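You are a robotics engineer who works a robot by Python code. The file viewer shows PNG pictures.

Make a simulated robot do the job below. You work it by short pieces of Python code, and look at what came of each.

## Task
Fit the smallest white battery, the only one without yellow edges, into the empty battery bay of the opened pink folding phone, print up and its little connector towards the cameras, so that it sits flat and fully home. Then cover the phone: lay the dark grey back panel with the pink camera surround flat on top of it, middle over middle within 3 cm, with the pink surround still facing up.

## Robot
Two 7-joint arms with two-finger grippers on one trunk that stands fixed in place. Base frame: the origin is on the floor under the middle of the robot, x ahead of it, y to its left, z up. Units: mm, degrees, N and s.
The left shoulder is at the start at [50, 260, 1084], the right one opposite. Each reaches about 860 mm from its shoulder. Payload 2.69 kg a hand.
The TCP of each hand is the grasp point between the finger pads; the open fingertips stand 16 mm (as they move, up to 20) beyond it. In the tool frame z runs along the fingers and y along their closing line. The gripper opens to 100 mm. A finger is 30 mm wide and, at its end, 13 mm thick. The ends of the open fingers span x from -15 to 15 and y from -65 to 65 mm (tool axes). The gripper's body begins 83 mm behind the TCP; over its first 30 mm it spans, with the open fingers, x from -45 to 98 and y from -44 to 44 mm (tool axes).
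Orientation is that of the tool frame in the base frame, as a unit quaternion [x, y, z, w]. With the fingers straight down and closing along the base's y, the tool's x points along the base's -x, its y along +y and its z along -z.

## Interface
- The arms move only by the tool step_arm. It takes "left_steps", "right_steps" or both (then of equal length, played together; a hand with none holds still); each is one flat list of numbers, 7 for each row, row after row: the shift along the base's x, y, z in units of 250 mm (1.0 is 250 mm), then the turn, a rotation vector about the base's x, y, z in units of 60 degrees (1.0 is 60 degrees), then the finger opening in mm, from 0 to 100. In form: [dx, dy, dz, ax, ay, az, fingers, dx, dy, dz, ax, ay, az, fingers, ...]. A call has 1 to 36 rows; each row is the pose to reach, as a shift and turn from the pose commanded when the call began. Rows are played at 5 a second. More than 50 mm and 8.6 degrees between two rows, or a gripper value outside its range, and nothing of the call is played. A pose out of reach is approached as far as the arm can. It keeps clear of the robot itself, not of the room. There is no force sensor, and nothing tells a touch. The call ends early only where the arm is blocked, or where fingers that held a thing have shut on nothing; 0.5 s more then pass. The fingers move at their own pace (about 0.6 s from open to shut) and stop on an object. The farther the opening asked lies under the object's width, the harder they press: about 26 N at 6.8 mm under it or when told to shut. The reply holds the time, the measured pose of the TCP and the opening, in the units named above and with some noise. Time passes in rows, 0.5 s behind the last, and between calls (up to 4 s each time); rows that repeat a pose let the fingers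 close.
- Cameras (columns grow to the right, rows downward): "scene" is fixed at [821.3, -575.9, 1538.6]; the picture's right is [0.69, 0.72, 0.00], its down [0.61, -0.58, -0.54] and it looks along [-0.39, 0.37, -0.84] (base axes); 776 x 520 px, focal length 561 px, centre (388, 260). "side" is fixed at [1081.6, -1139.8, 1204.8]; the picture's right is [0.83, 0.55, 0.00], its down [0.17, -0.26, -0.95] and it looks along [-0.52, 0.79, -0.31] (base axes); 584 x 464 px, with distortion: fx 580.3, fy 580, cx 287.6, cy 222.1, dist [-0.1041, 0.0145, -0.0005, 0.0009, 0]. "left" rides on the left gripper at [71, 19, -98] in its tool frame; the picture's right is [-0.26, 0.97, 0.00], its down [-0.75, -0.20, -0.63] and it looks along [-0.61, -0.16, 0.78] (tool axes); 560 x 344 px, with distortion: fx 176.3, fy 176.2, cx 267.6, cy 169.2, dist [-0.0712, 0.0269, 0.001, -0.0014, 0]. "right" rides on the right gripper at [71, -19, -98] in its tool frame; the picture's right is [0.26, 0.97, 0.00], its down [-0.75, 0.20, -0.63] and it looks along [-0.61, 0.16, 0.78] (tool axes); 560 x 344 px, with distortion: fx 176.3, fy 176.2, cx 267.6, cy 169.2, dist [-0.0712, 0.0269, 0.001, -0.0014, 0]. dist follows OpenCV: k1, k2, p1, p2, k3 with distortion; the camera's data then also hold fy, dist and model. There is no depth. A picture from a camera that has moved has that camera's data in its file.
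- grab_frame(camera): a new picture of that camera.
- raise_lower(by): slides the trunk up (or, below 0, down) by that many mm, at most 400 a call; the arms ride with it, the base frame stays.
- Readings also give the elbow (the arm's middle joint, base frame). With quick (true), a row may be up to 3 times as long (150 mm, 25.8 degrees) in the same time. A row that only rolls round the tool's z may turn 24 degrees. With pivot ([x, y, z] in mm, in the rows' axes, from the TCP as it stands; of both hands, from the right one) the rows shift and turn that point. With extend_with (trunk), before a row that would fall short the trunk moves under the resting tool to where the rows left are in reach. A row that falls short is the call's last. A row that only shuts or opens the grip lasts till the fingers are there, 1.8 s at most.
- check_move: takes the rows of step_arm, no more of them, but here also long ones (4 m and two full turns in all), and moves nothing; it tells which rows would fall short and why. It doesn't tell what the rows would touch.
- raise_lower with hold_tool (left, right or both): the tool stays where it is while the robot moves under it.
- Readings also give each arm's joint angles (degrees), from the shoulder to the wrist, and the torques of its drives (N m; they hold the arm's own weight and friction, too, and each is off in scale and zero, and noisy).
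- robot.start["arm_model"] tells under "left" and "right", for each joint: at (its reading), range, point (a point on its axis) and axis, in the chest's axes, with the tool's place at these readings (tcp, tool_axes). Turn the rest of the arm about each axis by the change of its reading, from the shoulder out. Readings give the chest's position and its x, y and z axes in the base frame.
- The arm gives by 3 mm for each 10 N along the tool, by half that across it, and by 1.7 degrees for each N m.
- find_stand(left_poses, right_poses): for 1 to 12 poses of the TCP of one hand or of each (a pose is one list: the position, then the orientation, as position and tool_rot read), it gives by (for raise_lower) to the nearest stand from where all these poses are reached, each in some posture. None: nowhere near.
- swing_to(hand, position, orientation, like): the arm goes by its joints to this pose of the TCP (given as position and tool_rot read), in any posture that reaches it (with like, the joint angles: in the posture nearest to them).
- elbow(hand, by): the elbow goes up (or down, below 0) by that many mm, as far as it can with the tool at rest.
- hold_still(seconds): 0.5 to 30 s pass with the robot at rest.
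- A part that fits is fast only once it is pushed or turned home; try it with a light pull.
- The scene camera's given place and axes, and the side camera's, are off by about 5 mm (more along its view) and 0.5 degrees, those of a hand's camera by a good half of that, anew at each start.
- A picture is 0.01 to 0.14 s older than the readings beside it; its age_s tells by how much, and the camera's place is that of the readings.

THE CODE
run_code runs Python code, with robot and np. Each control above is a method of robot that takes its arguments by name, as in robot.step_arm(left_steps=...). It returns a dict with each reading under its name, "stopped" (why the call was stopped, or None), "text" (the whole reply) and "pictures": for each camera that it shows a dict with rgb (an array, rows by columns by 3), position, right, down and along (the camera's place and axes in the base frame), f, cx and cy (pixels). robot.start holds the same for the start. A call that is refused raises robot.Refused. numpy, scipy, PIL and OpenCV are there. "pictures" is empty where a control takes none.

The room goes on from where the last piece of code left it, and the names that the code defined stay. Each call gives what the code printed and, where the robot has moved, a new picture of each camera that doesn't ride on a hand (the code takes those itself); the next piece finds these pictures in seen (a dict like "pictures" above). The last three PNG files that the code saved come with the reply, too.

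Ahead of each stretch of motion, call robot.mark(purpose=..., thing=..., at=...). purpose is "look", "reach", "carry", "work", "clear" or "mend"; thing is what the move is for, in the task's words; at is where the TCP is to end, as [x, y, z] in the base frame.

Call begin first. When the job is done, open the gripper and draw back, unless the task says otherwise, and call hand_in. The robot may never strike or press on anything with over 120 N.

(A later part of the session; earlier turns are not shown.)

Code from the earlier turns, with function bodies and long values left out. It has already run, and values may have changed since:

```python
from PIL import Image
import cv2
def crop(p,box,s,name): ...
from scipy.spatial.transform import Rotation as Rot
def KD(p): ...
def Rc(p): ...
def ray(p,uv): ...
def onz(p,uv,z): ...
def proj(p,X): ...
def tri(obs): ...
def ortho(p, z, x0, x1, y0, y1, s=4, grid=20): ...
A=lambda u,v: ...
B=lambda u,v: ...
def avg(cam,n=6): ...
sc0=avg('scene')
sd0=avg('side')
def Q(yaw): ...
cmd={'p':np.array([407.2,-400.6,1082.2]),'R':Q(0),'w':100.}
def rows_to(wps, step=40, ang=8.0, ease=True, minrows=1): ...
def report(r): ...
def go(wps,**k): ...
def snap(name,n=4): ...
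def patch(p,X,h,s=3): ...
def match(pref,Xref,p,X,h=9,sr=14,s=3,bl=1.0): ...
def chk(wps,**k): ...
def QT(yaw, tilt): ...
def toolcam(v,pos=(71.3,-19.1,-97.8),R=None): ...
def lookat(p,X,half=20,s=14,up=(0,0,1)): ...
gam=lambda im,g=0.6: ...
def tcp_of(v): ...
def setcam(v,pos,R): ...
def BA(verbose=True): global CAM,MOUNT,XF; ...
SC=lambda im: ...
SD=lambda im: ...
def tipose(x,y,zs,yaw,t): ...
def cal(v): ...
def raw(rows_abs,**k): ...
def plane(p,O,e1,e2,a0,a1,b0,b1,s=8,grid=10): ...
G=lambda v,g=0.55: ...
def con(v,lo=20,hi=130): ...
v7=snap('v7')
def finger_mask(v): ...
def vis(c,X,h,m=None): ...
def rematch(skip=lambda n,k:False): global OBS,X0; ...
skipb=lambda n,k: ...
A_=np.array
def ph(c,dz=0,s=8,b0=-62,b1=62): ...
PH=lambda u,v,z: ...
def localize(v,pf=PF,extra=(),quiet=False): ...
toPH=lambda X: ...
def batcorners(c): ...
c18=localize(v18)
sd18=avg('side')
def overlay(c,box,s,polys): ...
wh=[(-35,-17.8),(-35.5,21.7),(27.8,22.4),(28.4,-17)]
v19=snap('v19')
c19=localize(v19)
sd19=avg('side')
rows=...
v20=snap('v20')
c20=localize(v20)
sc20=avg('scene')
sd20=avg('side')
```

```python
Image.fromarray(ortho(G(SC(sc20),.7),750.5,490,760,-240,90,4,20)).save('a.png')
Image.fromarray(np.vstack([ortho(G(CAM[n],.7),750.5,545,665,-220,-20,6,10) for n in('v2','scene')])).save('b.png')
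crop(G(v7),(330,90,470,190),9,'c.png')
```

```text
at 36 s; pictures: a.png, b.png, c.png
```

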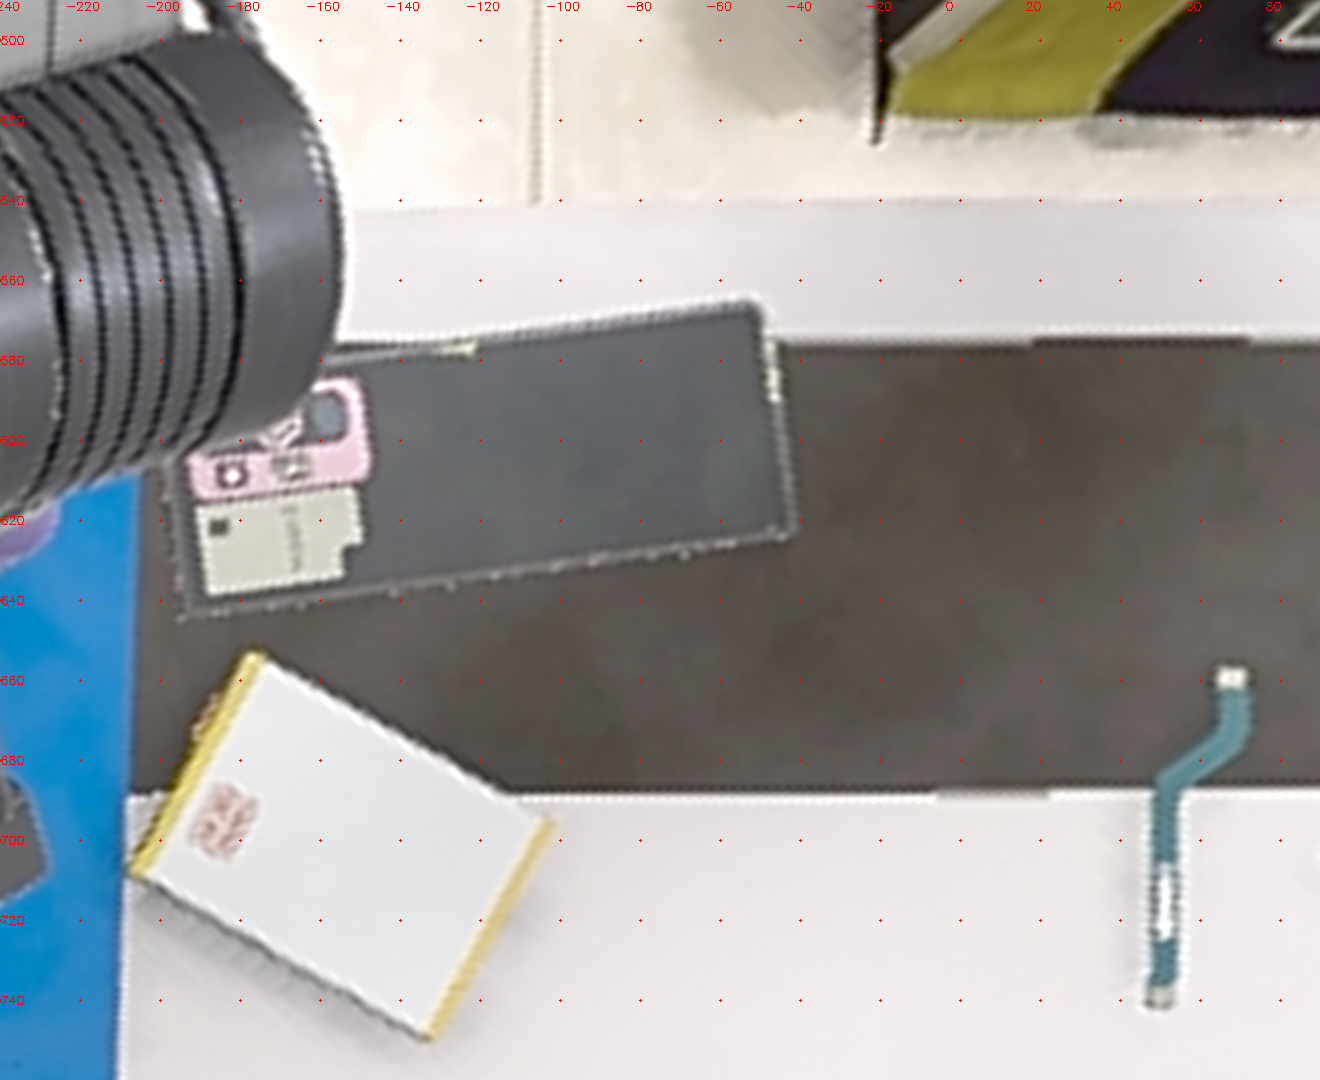

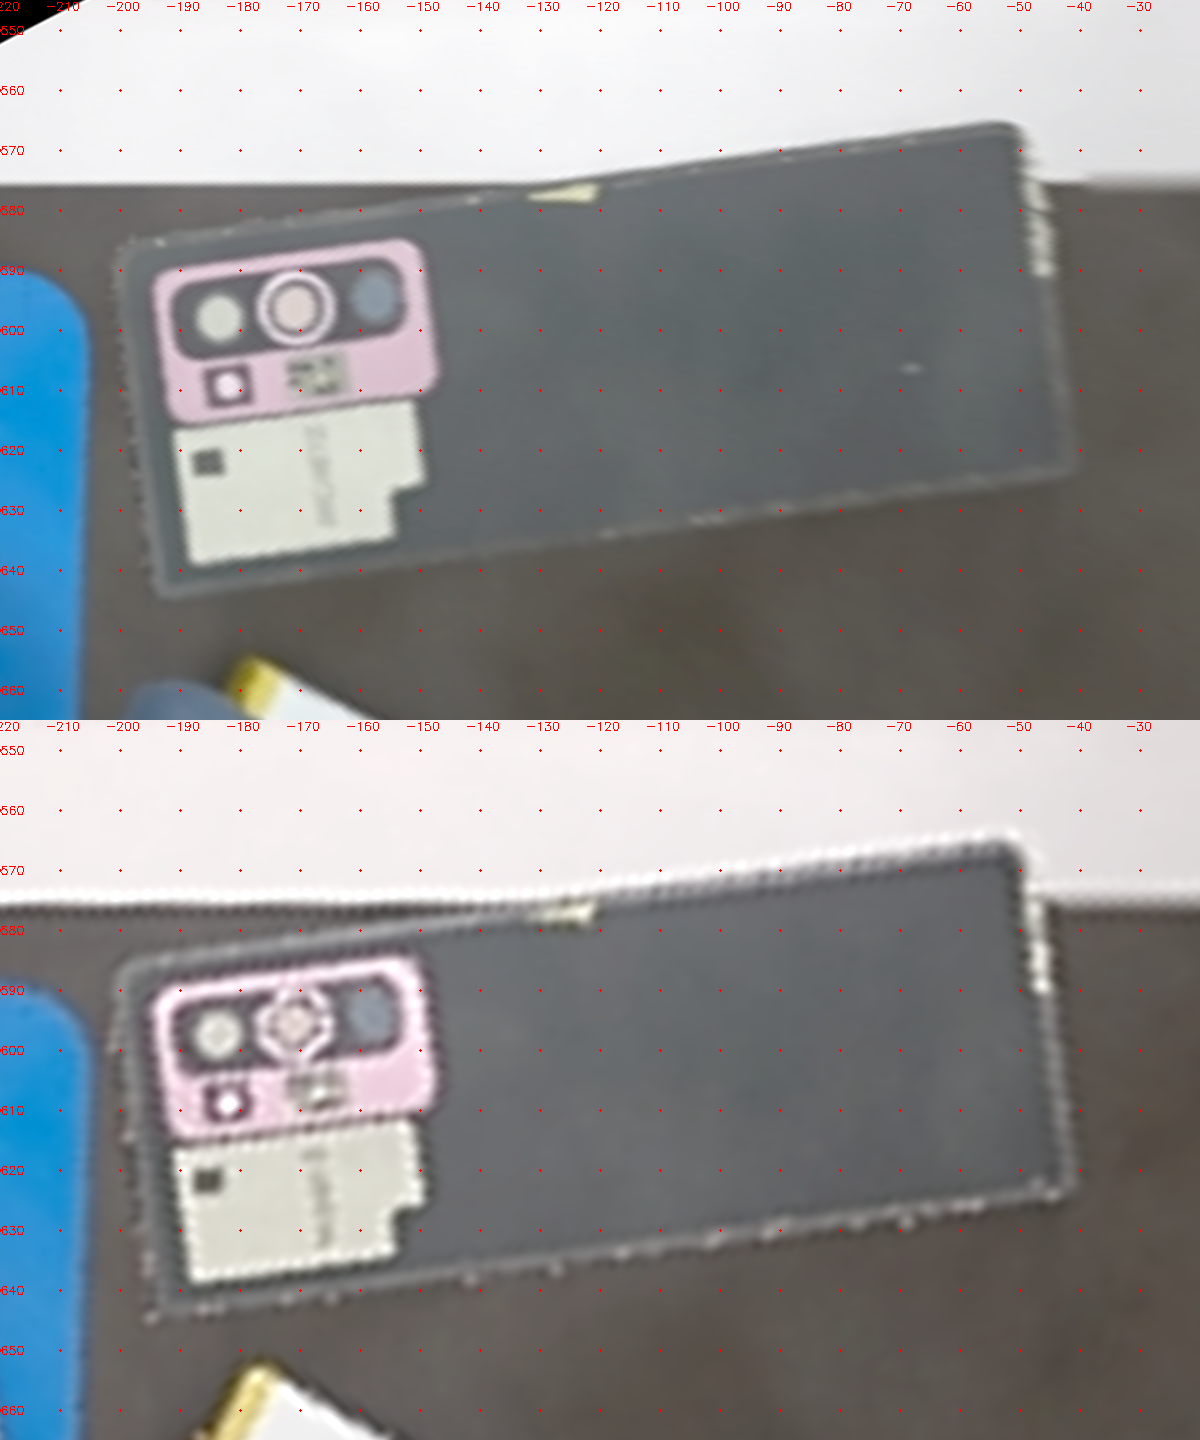

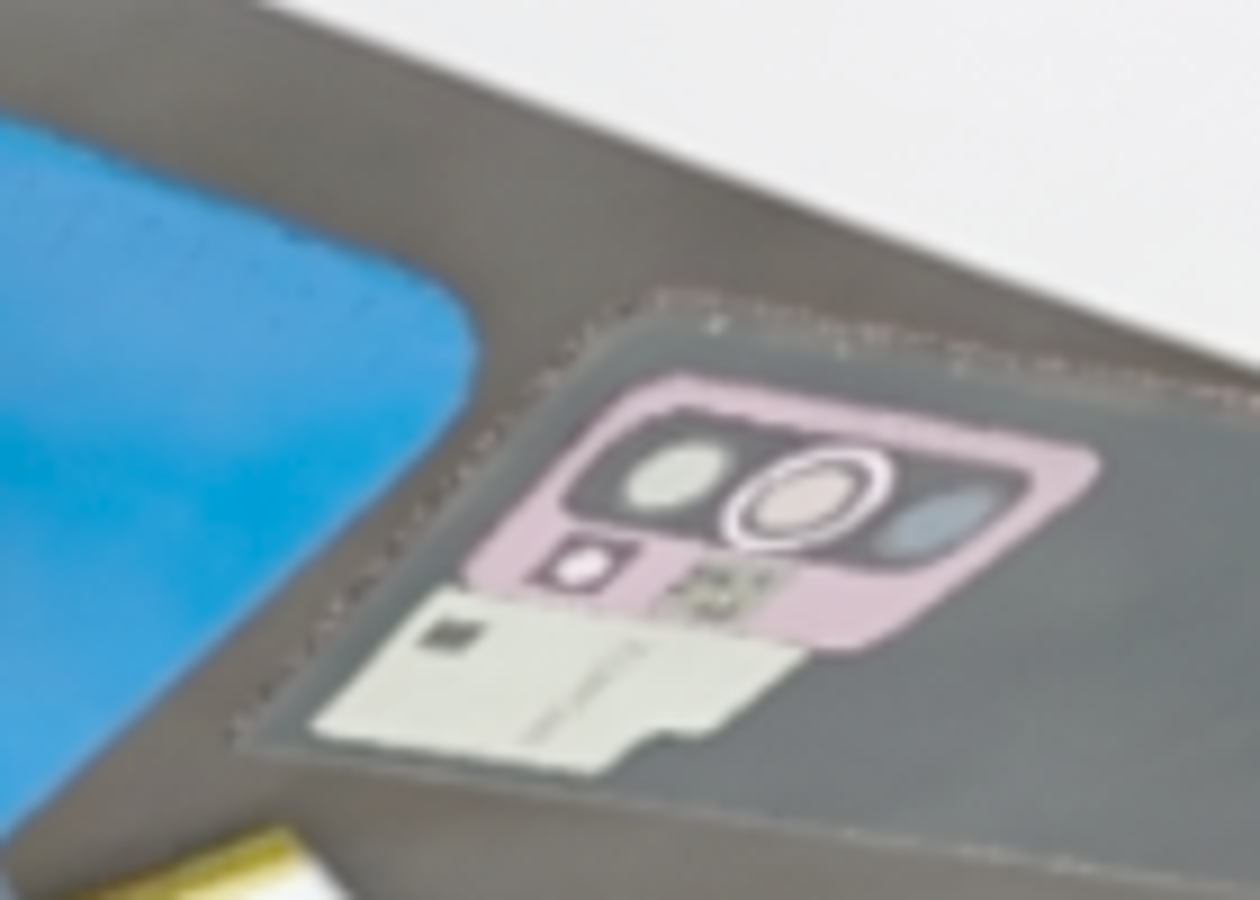

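```python
Rp0=Rot.from_euler('x',-0.7,degrees=True)*Q(-172.3)
RP=lambda th:Rot.from_euler('z',th,degrees=True)*Rp0
wps=[((630,-250,815),Q(-174),60),((609,-140,797),Rp0,100),((604.6,-121.4,778),Rp0,100)]
chk(wps+[((604.6,-121.4,765),Rp0,100),((578,-110,765),RP(80),100),((550,-110,785),RP(120),80),((520,-108,759),Q(-2),70)])
robot.mark(purpose='reach',thing='dark grey back panel',at=[604.6,-121.4,765.2])
rows,_=rows_to(wps,step=42)
ab=[(cmd['p']+A_(x[:3])*250,Rot.from_rotvec(A_(x[3:6])*60,degrees=True)*cmd['R'],x[6]) for x in rows]
ab+=[(A_([604.6,-121.4,z]),Rp0,100) for z in (771,767.5,765.2)]
r=raw(ab)
v21=snap('v21'); sc21=avg('scene')
Image.fromarray(np.vstack([ortho(G(c,.7),750.5,545,665,-220,-20,5,10) for c in(cal(v21),SC(sc21))])).save('a.png')
```

```text
29 every row is in reach
t 38.9 stopped None cmd [ 604.6 -121.4  765.2] meas [605.2, -119.9, 766.4] d [0.6 1.5 1.2] drot [ 0.14 -0.15 -0.02] w 100.0
  q [83.5, 14.6, -100.5, 59.4, -89.8, 76.8, 37.7] tau [13.32, 1.94, 6.29, -0.05, -0.12, -0.67, -0.15] chest [-0.8, 0.1, 1087.5]
v21 cam in tool [  71.4  -20.5 -101.1]
at 39 s; pictures: scene, side, a.png
```

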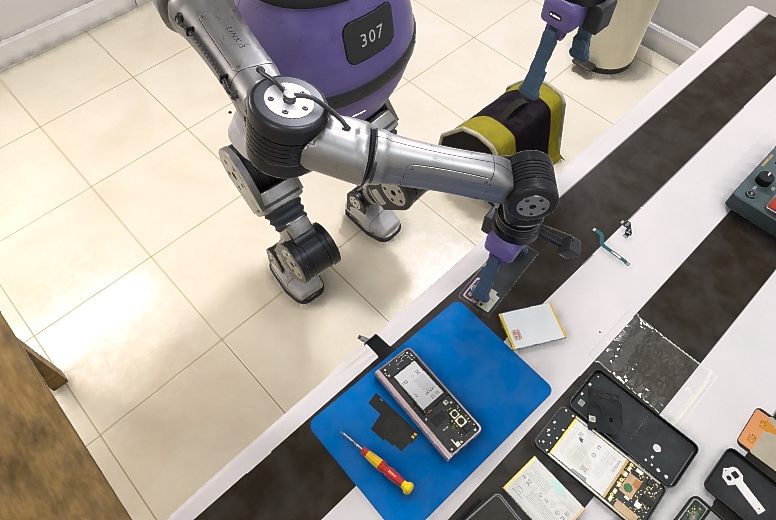

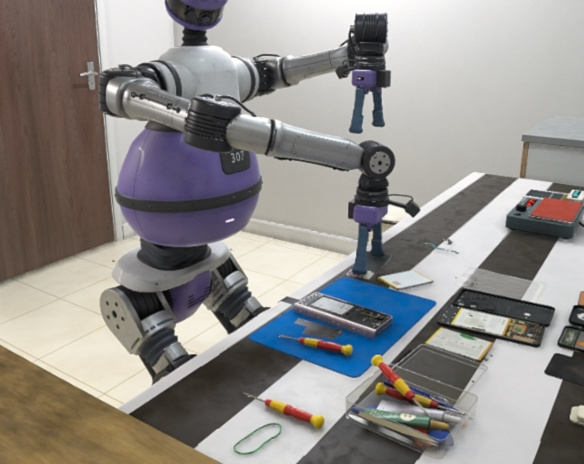

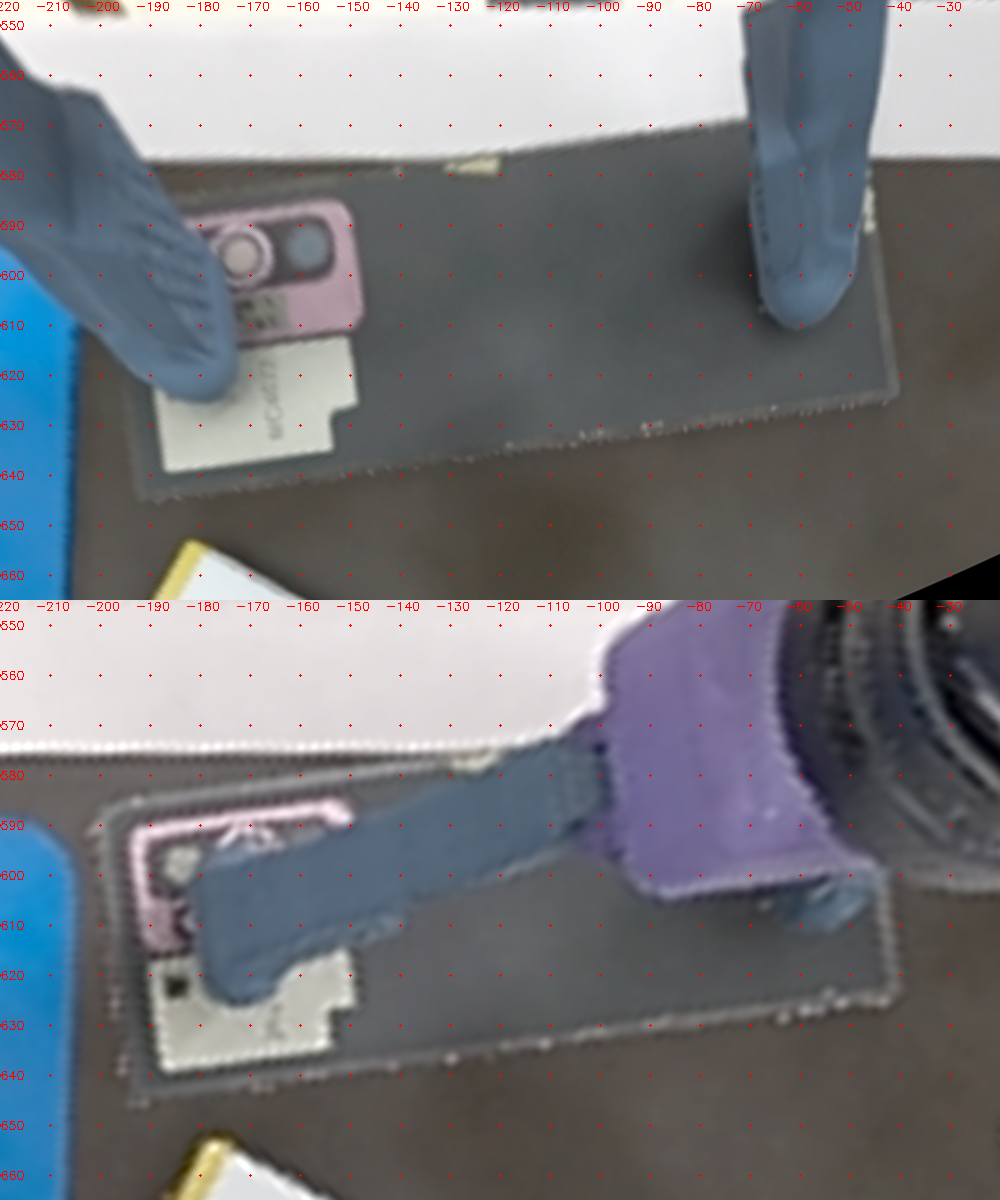

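```python
Rp0=Rot.from_euler('x',-0.3,degrees=True)*Q(-172.3)
robot.mark(purpose='work',thing='dark grey back panel',at=[577,-110,764.3])
r=raw([(A_([x,y,764.3]),RP(t),100) for x,y,t in [(603,-120.6,0.5),(599,-118.4,3),(594,-115.5,8),(589.5,-113,14),(586,-111.3,20),(584,-110.5,25)]])
v22=snap('v22'); sc22=avg('scene')
Image.fromarray(np.vstack([ortho(G(c,.7),750.5,505,685,-220,-10,4,10) for c in(cal(v22),SC(sc22))])).save('a.png')
tv=lambda v:plane(toolcam(G(v,.7),*MOUNT),(0,0,16),(0,1,0),(-1,0,0),-100,100,-50,60,5,10)
Image.fromarray(np.vstack([tv(v21),tv(v22)])).save('b.png')
```

```text
t 40.7 stopped None cmd [ 584.  -110.5  764.3] meas [583.9, -110.8, 767.3] d [-0.1 -0.3  3. ] drot [-0.07 -0.33 -0.43] w 100.0
  q [83.9, 16.5, -100.9, 66.4, -91.0, 76.2, 18.2] tau [12.54, 2.18, 4.98, 0.42, 0.0, -0.07, -0.3] chest [-0.8, 0.1, 1087.4]
v22 cam in tool [  71.4  -20.3 -101. ]
at 41 s; pictures: scene, side, a.png, b.png
```

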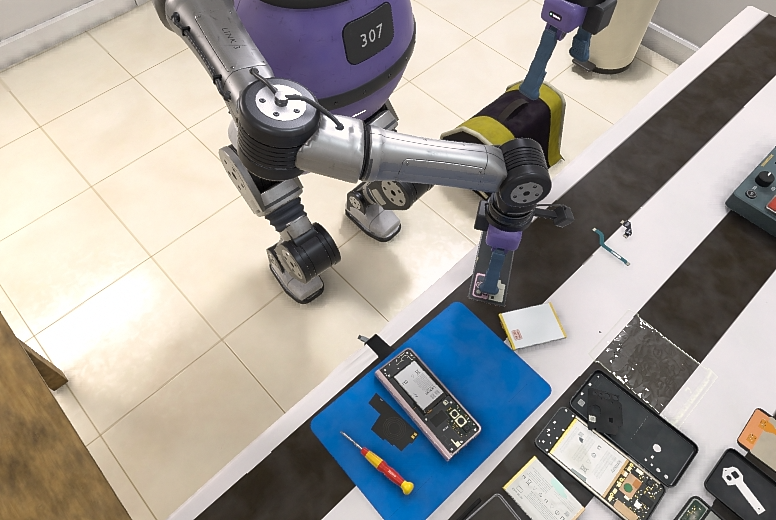

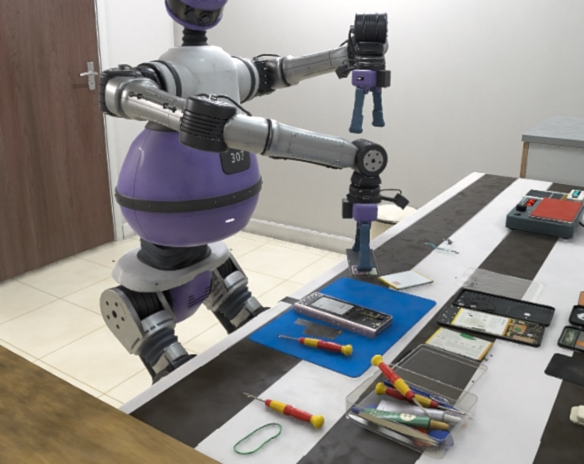

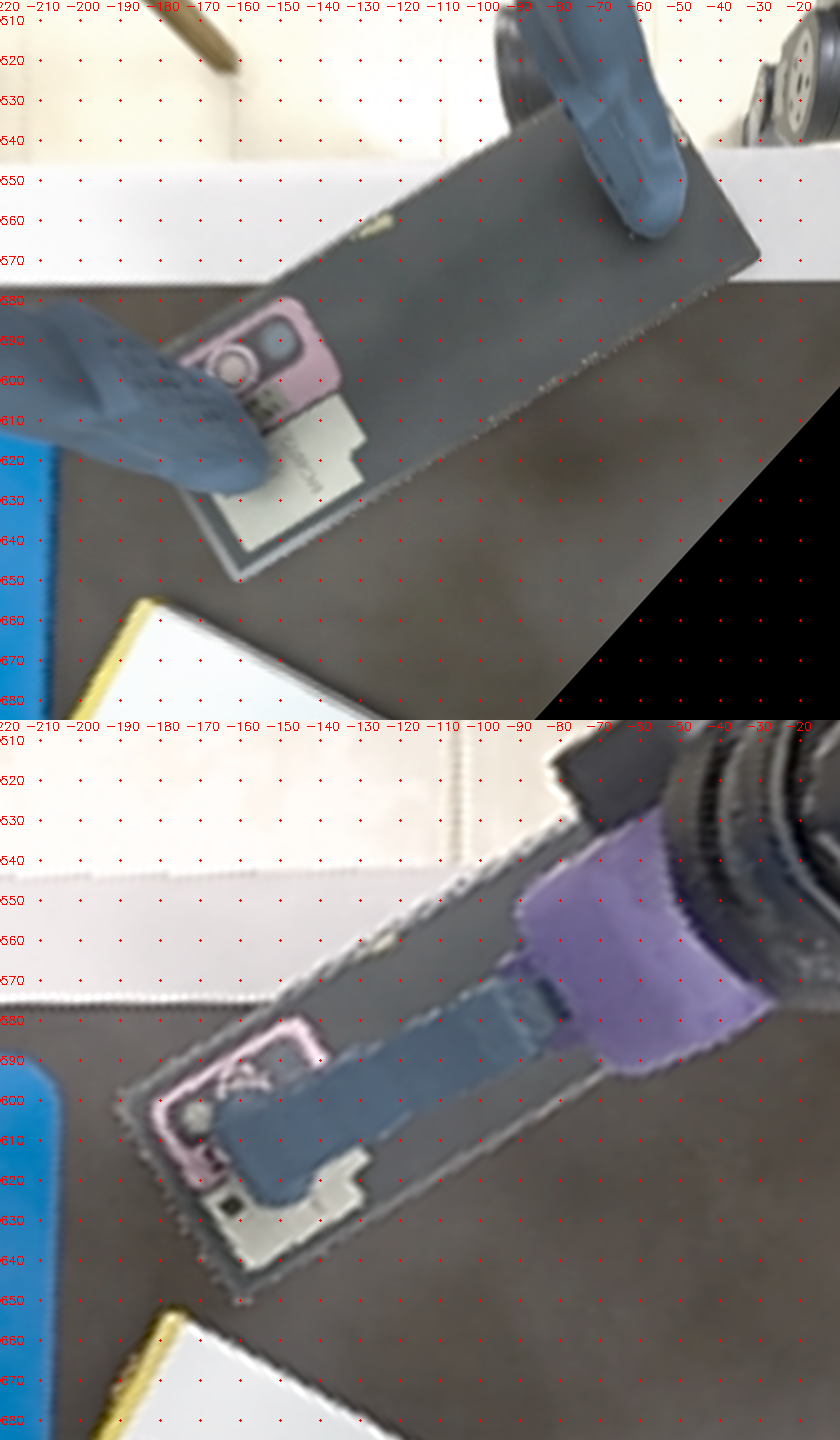

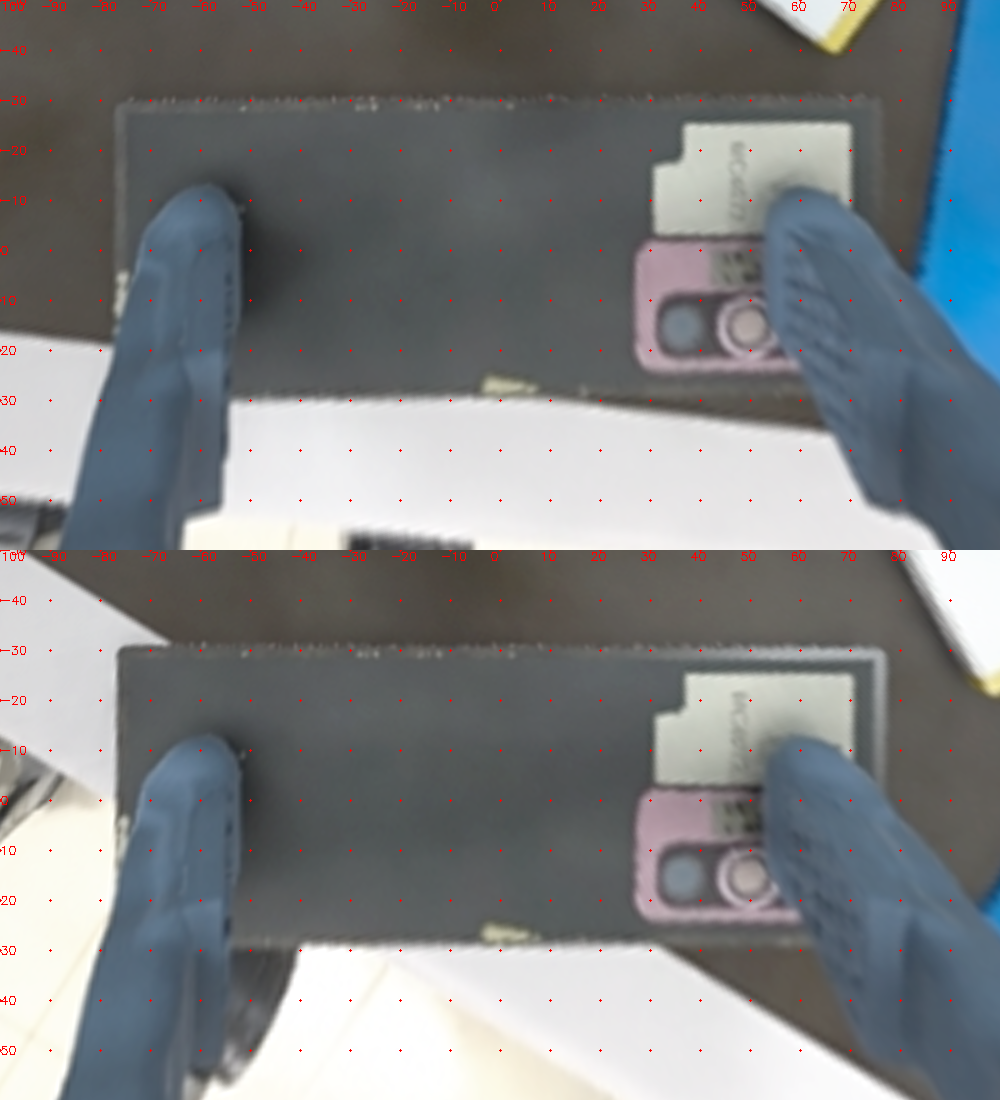

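```python
ts=[29,36,44,52,60,68,75,79.5]
r=raw([(A_([584-7*min(1,(t-25)/45),-110.3,764.8]),RP(t),100) for t in ts])
v23=snap('v23'); sc23=avg('scene')
Image.fromarray(np.hstack([ortho(G(c,.7),750.5,480,700,-190,-40,4,10) for c in(cal(v23),SC(sc23))])).save('a.png')
Image.fromarray(np.vstack([tv(v22),tv(v23)])).save('b.png')
```

```text
t 42.7 stopped None cmd [ 577.  -110.3  764.8] meas [576.0, -109.4, 767.2] d [-1.   0.9  2.4] drot [ 0.28 -0.44 -0.2 ] w 100.0
  q [83.8, 17.9, -100.7, 69.3, -91.6, 75.6, -34.7] tau [13.11, 1.83, 5.74, 0.01, 0.15, 0.05, -0.2] chest [-0.6, 0.1, 1087.4]
v23 cam in tool [  71.2  -20.1 -100.4]
at 43 s; pictures: scene, side, a.png, b.png
```

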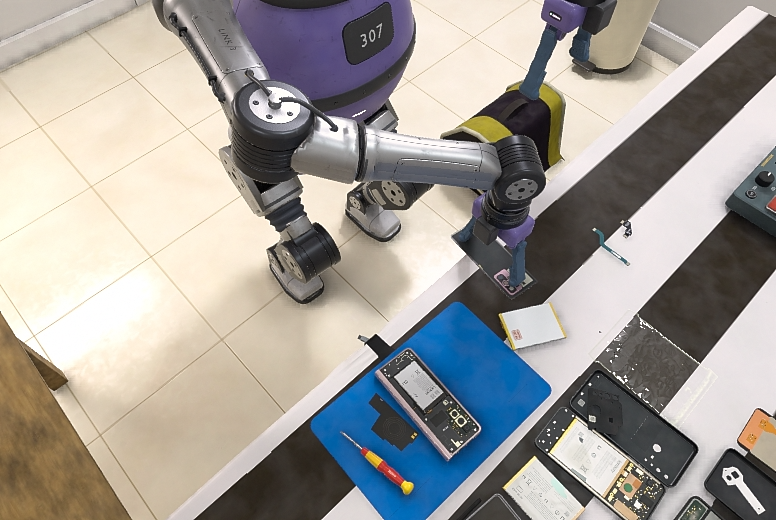

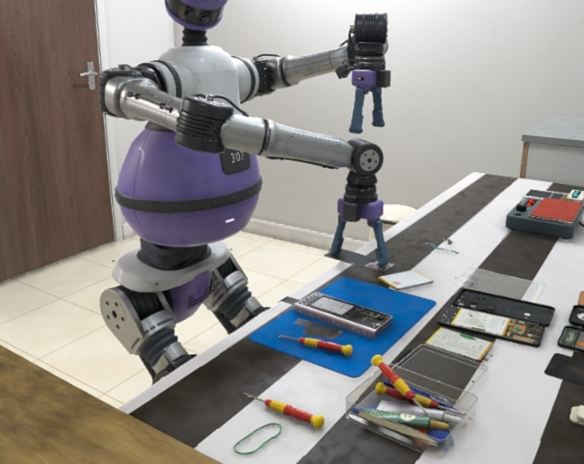

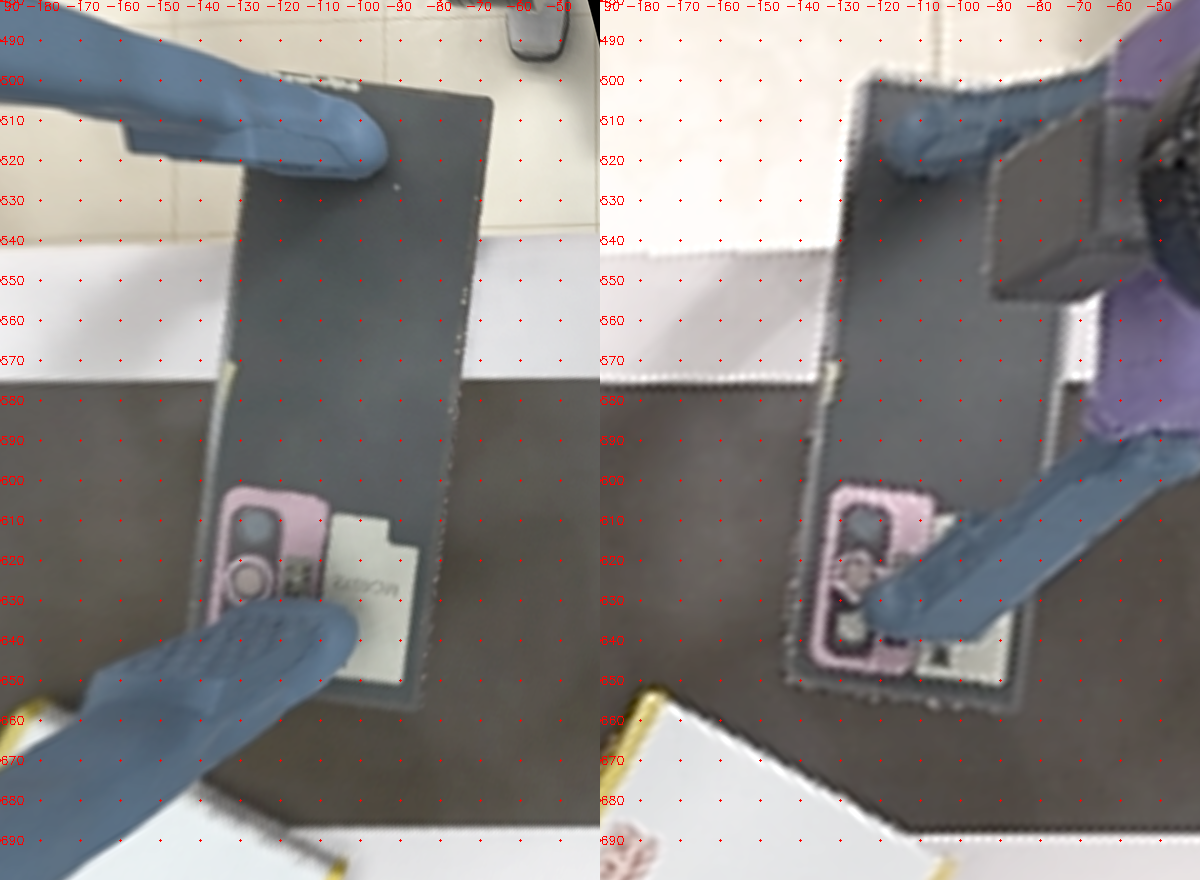

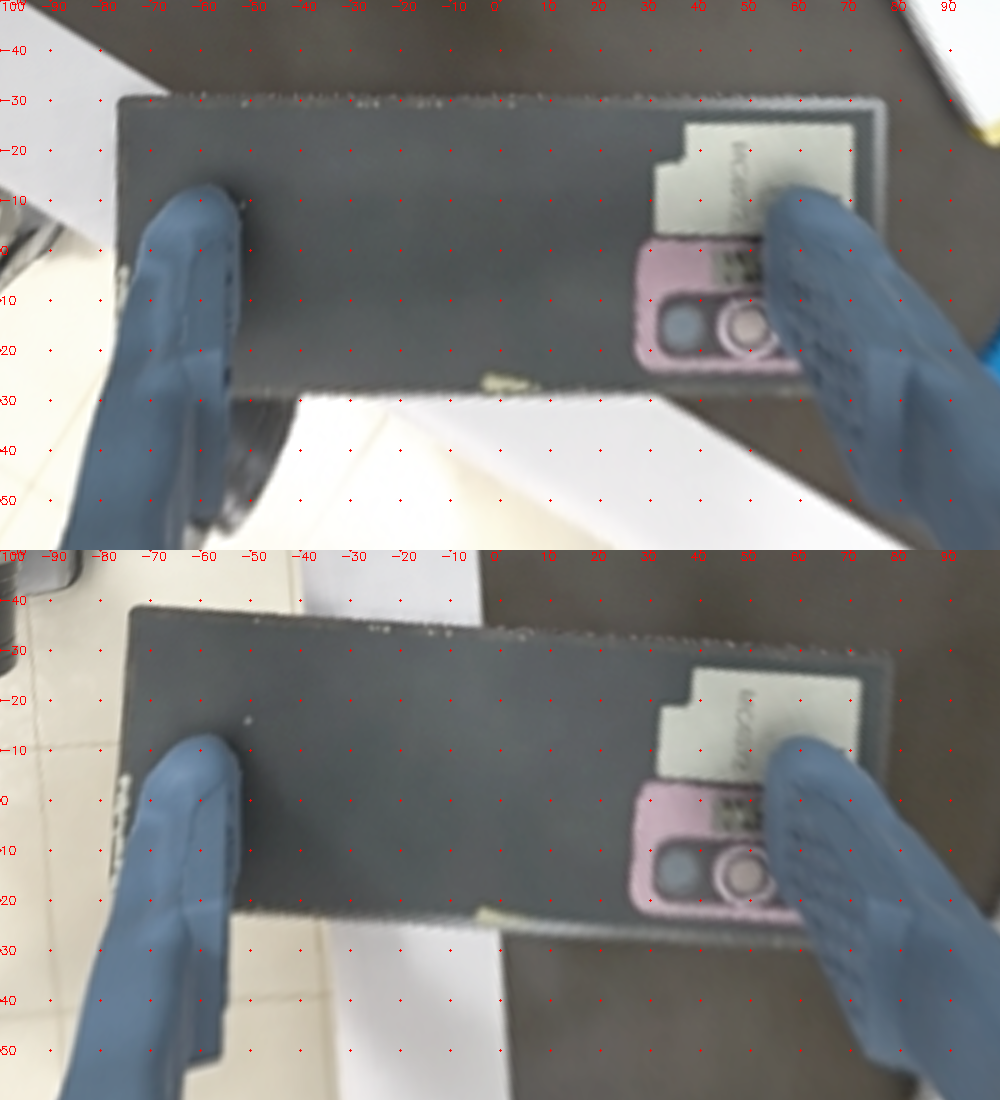

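```python
robot.mark(purpose='reach',thing='dark grey back panel',at=[515.2,-97.9,759.3])
ab=[(A_([577,-110.3,770]),RP(79.5),100),(A_([576.5,-110.2,778]),Q(-90.5),100)]
n=10
for i in range(1,n+1):
    f=i/n; ab.append((A_([576.5+(515.2-576.5)*f,-110.2+(-98.2+110.2)*f,779+10*np.sin(np.pi*f)]),Q(-90.5+82*f),100-26*f))
ab.append((A_([515.2,-98.2,776]),Q(-6.7),74))
r=raw(ab)
v24=snap('v24'); sc24=avg('scene')
Image.fromarray(np.hstack([ortho(G(c,.7),750.5,480,680,-170,-40,5,10) for c in(cal(v24),SC(sc24))])).save('a.png')
```

```text
t 45.7 stopped None cmd [515.2 -98.2 776. ] meas [515.5, -96.1, 776.4] d [0.3 2.1 0.4] drot [ 0.22 -0.13 -0.07] w 74.0
  q [86.3, 22.4, -102.5, 85.9, -92.5, 75.6, -109.1] tau [14.02, 2.31, 8.71, -0.21, 0.04, -0.05, -0.06] chest [-0.7, -0.6, 1084.6]
v24 cam in tool [ 71.  -18.2 -98.4]
at 46 s; pictures: scene, side, a.png
```

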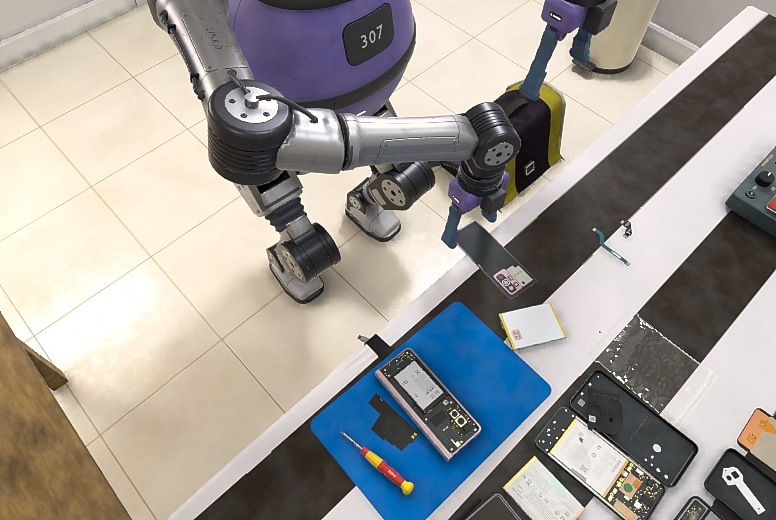

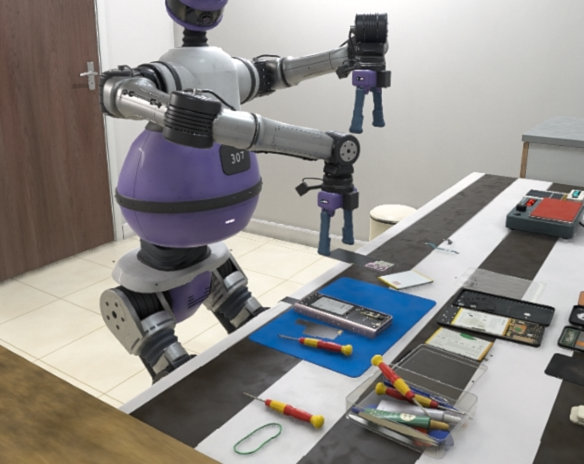

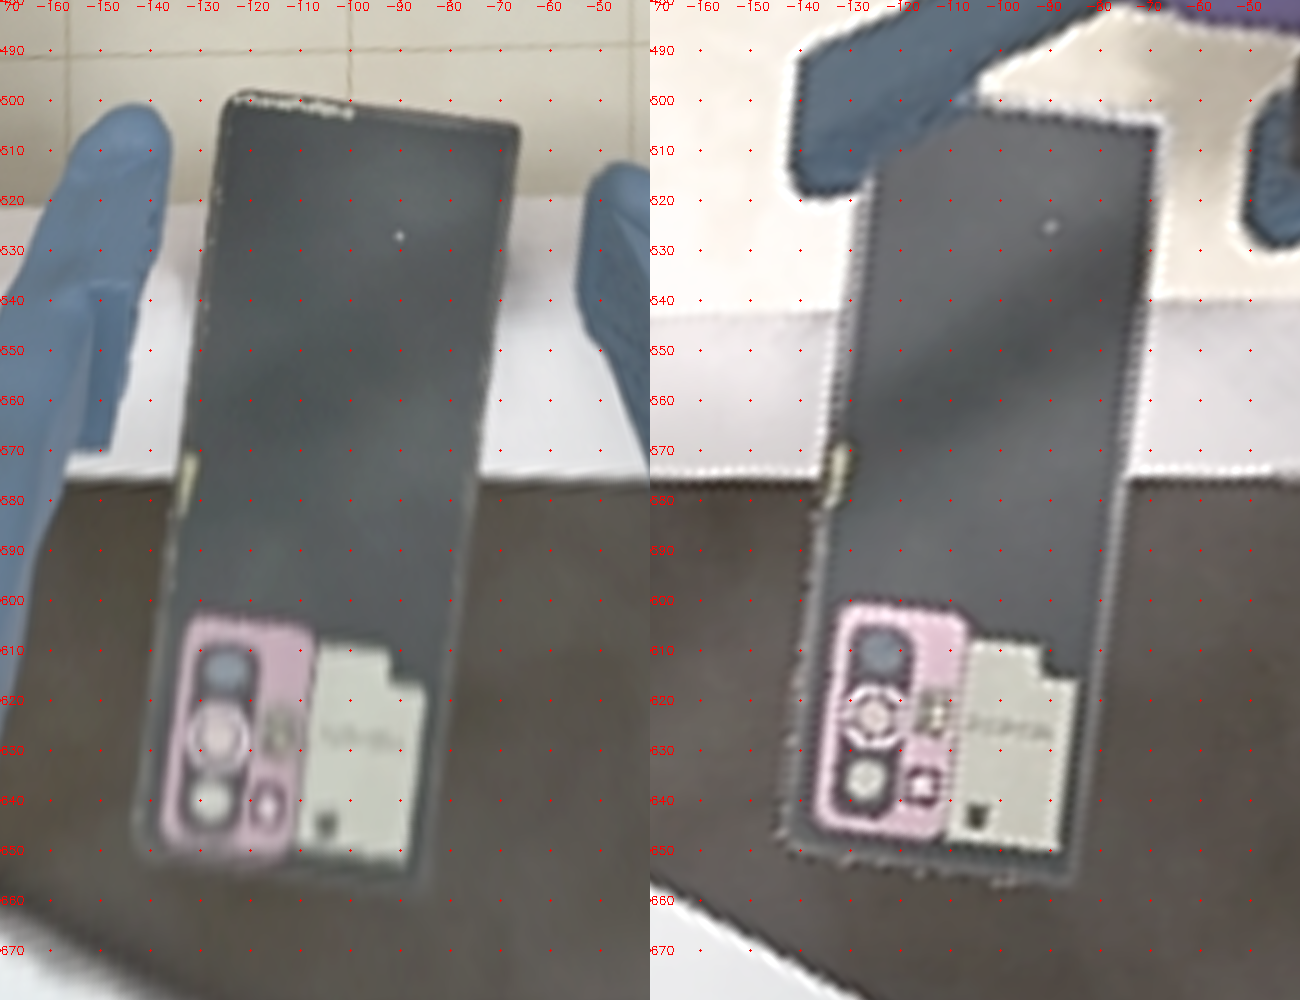

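```python
R=Q(-6.7)
r=go([((515.5,-98.9,759.2),R,67)],step=7)
if abs(r['right_position'][2]-759.2)<1.8:
    r=raw([(cmd['p'],R,61),(cmd['p'],R,53.5)])
v25=snap('v25')
tv2=lambda v:plane(toolcam(G(v,.7),*MOUNT),(0,0,8.5),(0,1,0),(-1,0,0),-55,55,-35,165,5,10)
Image.fromarray(tv2(v25)).save('a.png')
crop(G(v25,.7),(170,85,370,255),6,'b.png')
```

```text
t 46.8 stopped None cmd [515.5 -98.9 759.2] meas [516.5, -97.8, 758.6] d [ 1.   1.1 -0.6] drot [ 0.11 -0.12 -0.18] w 68.0
  q [84.7, 22.2, -103.2, 84.8, -93.6, 74.2, -109.5] tau [14.14, 1.68, 8.77, 0.11, -0.07, -0.12, -0.09] chest [-0.7, -0.5, 1084.6]
t 48.3 stopped None cmd [515.5 -98.9 759.2] meas [516.5, -97.7, 758.6] d [ 1.   1.2 -0.6] drot [ 0.11 -0.12 -0.18] w 58.5
  q [84.7, 22.2, -103.3, 84.8, -93.7, 74.2, -109.4] tau [14.25, 2.25, 8.64, 0.34, -0.02, -0.08, -0.1] chest [-0.7, -0.5, 1084.6]
v25 cam in tool [ 71.6 -18.8 -98.6]
at 48 s; pictures: scene, side, a.png, b.png
```

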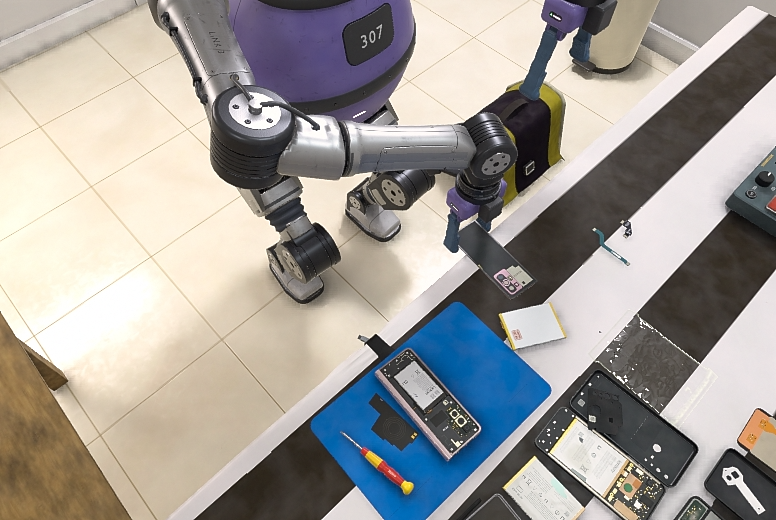

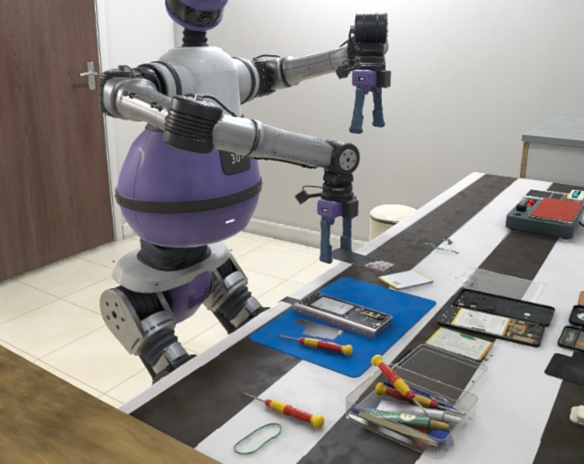

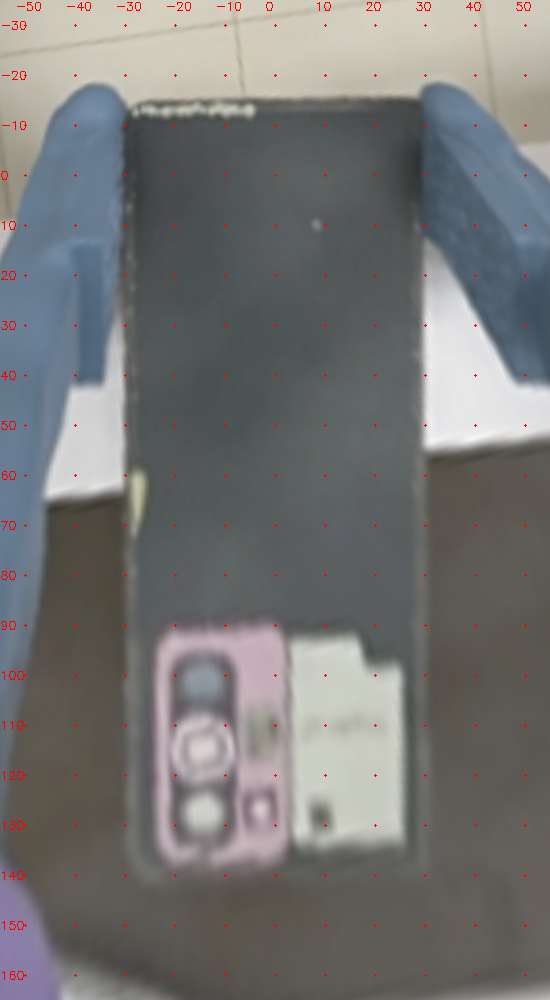

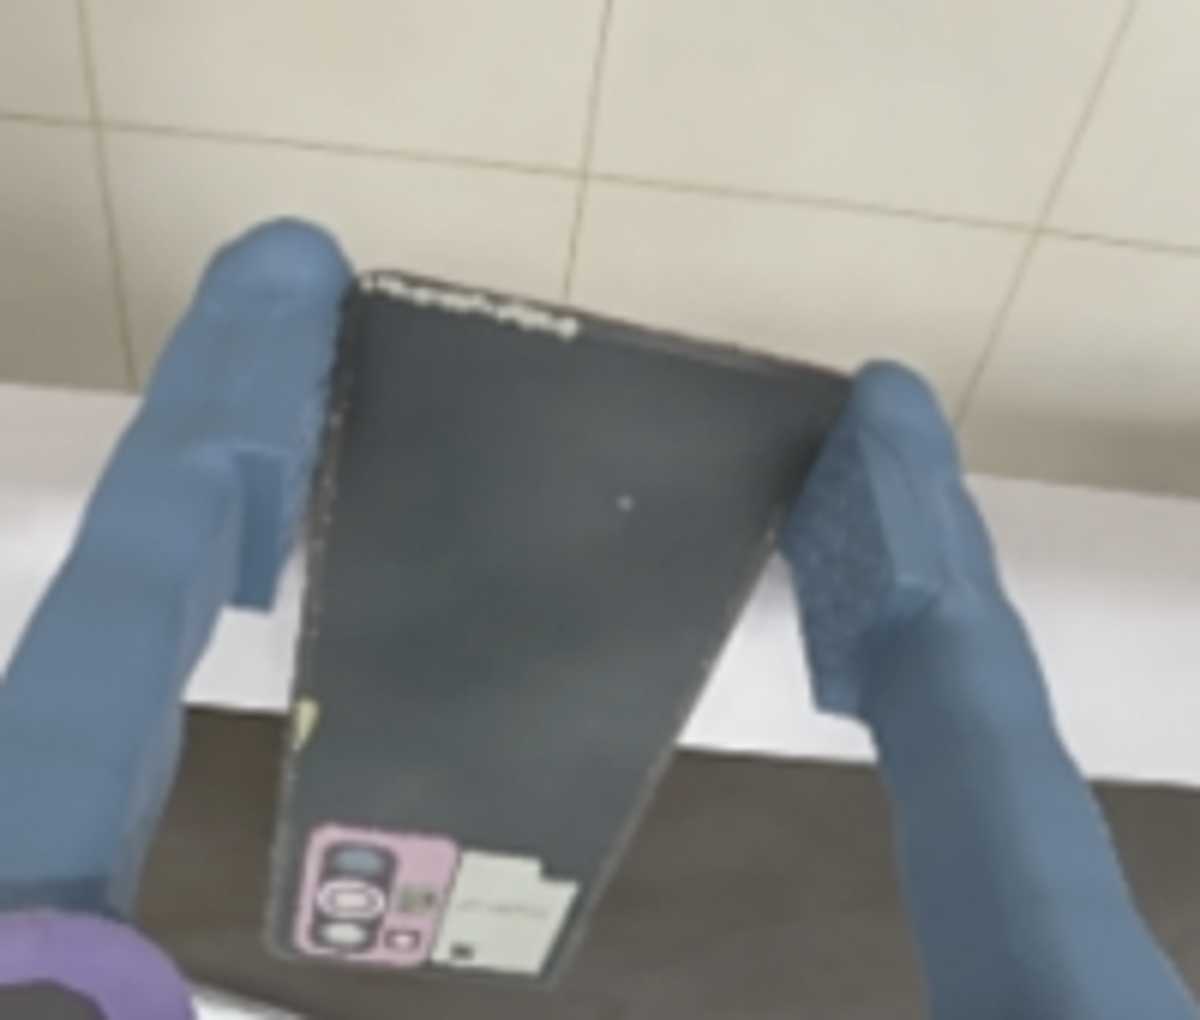

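```python
robot.mark(purpose='carry',thing='dark grey back panel',at=[float(x) for x in PH(-41.5,0,787)])
R=Q(-6.7)
r=raw([(A_([515.7,-99,763]),R,53.5),(A_([517,-100,773]),R,53.5),(A_([526,-106,786]),R,53.5),(A_([542,-122,797]),Q(-6.4),53.5),(A_([556,-144,802]),Q(-6.1),53.5),(A_([562,-158,803]),Q(-6),53.5)])
v26=snap('v26'); sc26=avg('scene'); sd26=avg('side')
Image.fromarray(np.hstack([tv2(v25),tv2(v26)])).save('a.png')
Image.fromarray(np.hstack([ph(G(c,.7),0,6,-65,105) for c in(SC(sc0),SC(sc26),SD(sd26))])).save('b.png')
```

```text
t 50.0 stopped None cmd [ 562. -158.  803.] meas [561.5, -158.7, 802.4] d [-0.5 -0.7 -0.6] drot [ 0.22 -0.24 -0.42] w 58.5
  q [87.9, 27.2, -100.6, 78.9, -89.6, 78.1, -121.8] tau [14.76, 2.44, 8.36, -0.01, -0.12, -0.17, -0.11] chest [-0.7, -0.5, 1084.6]
v26 cam in tool [ 70.6 -19.5 -94.9]
at 50 s; pictures: scene, side, a.png, b.png
```

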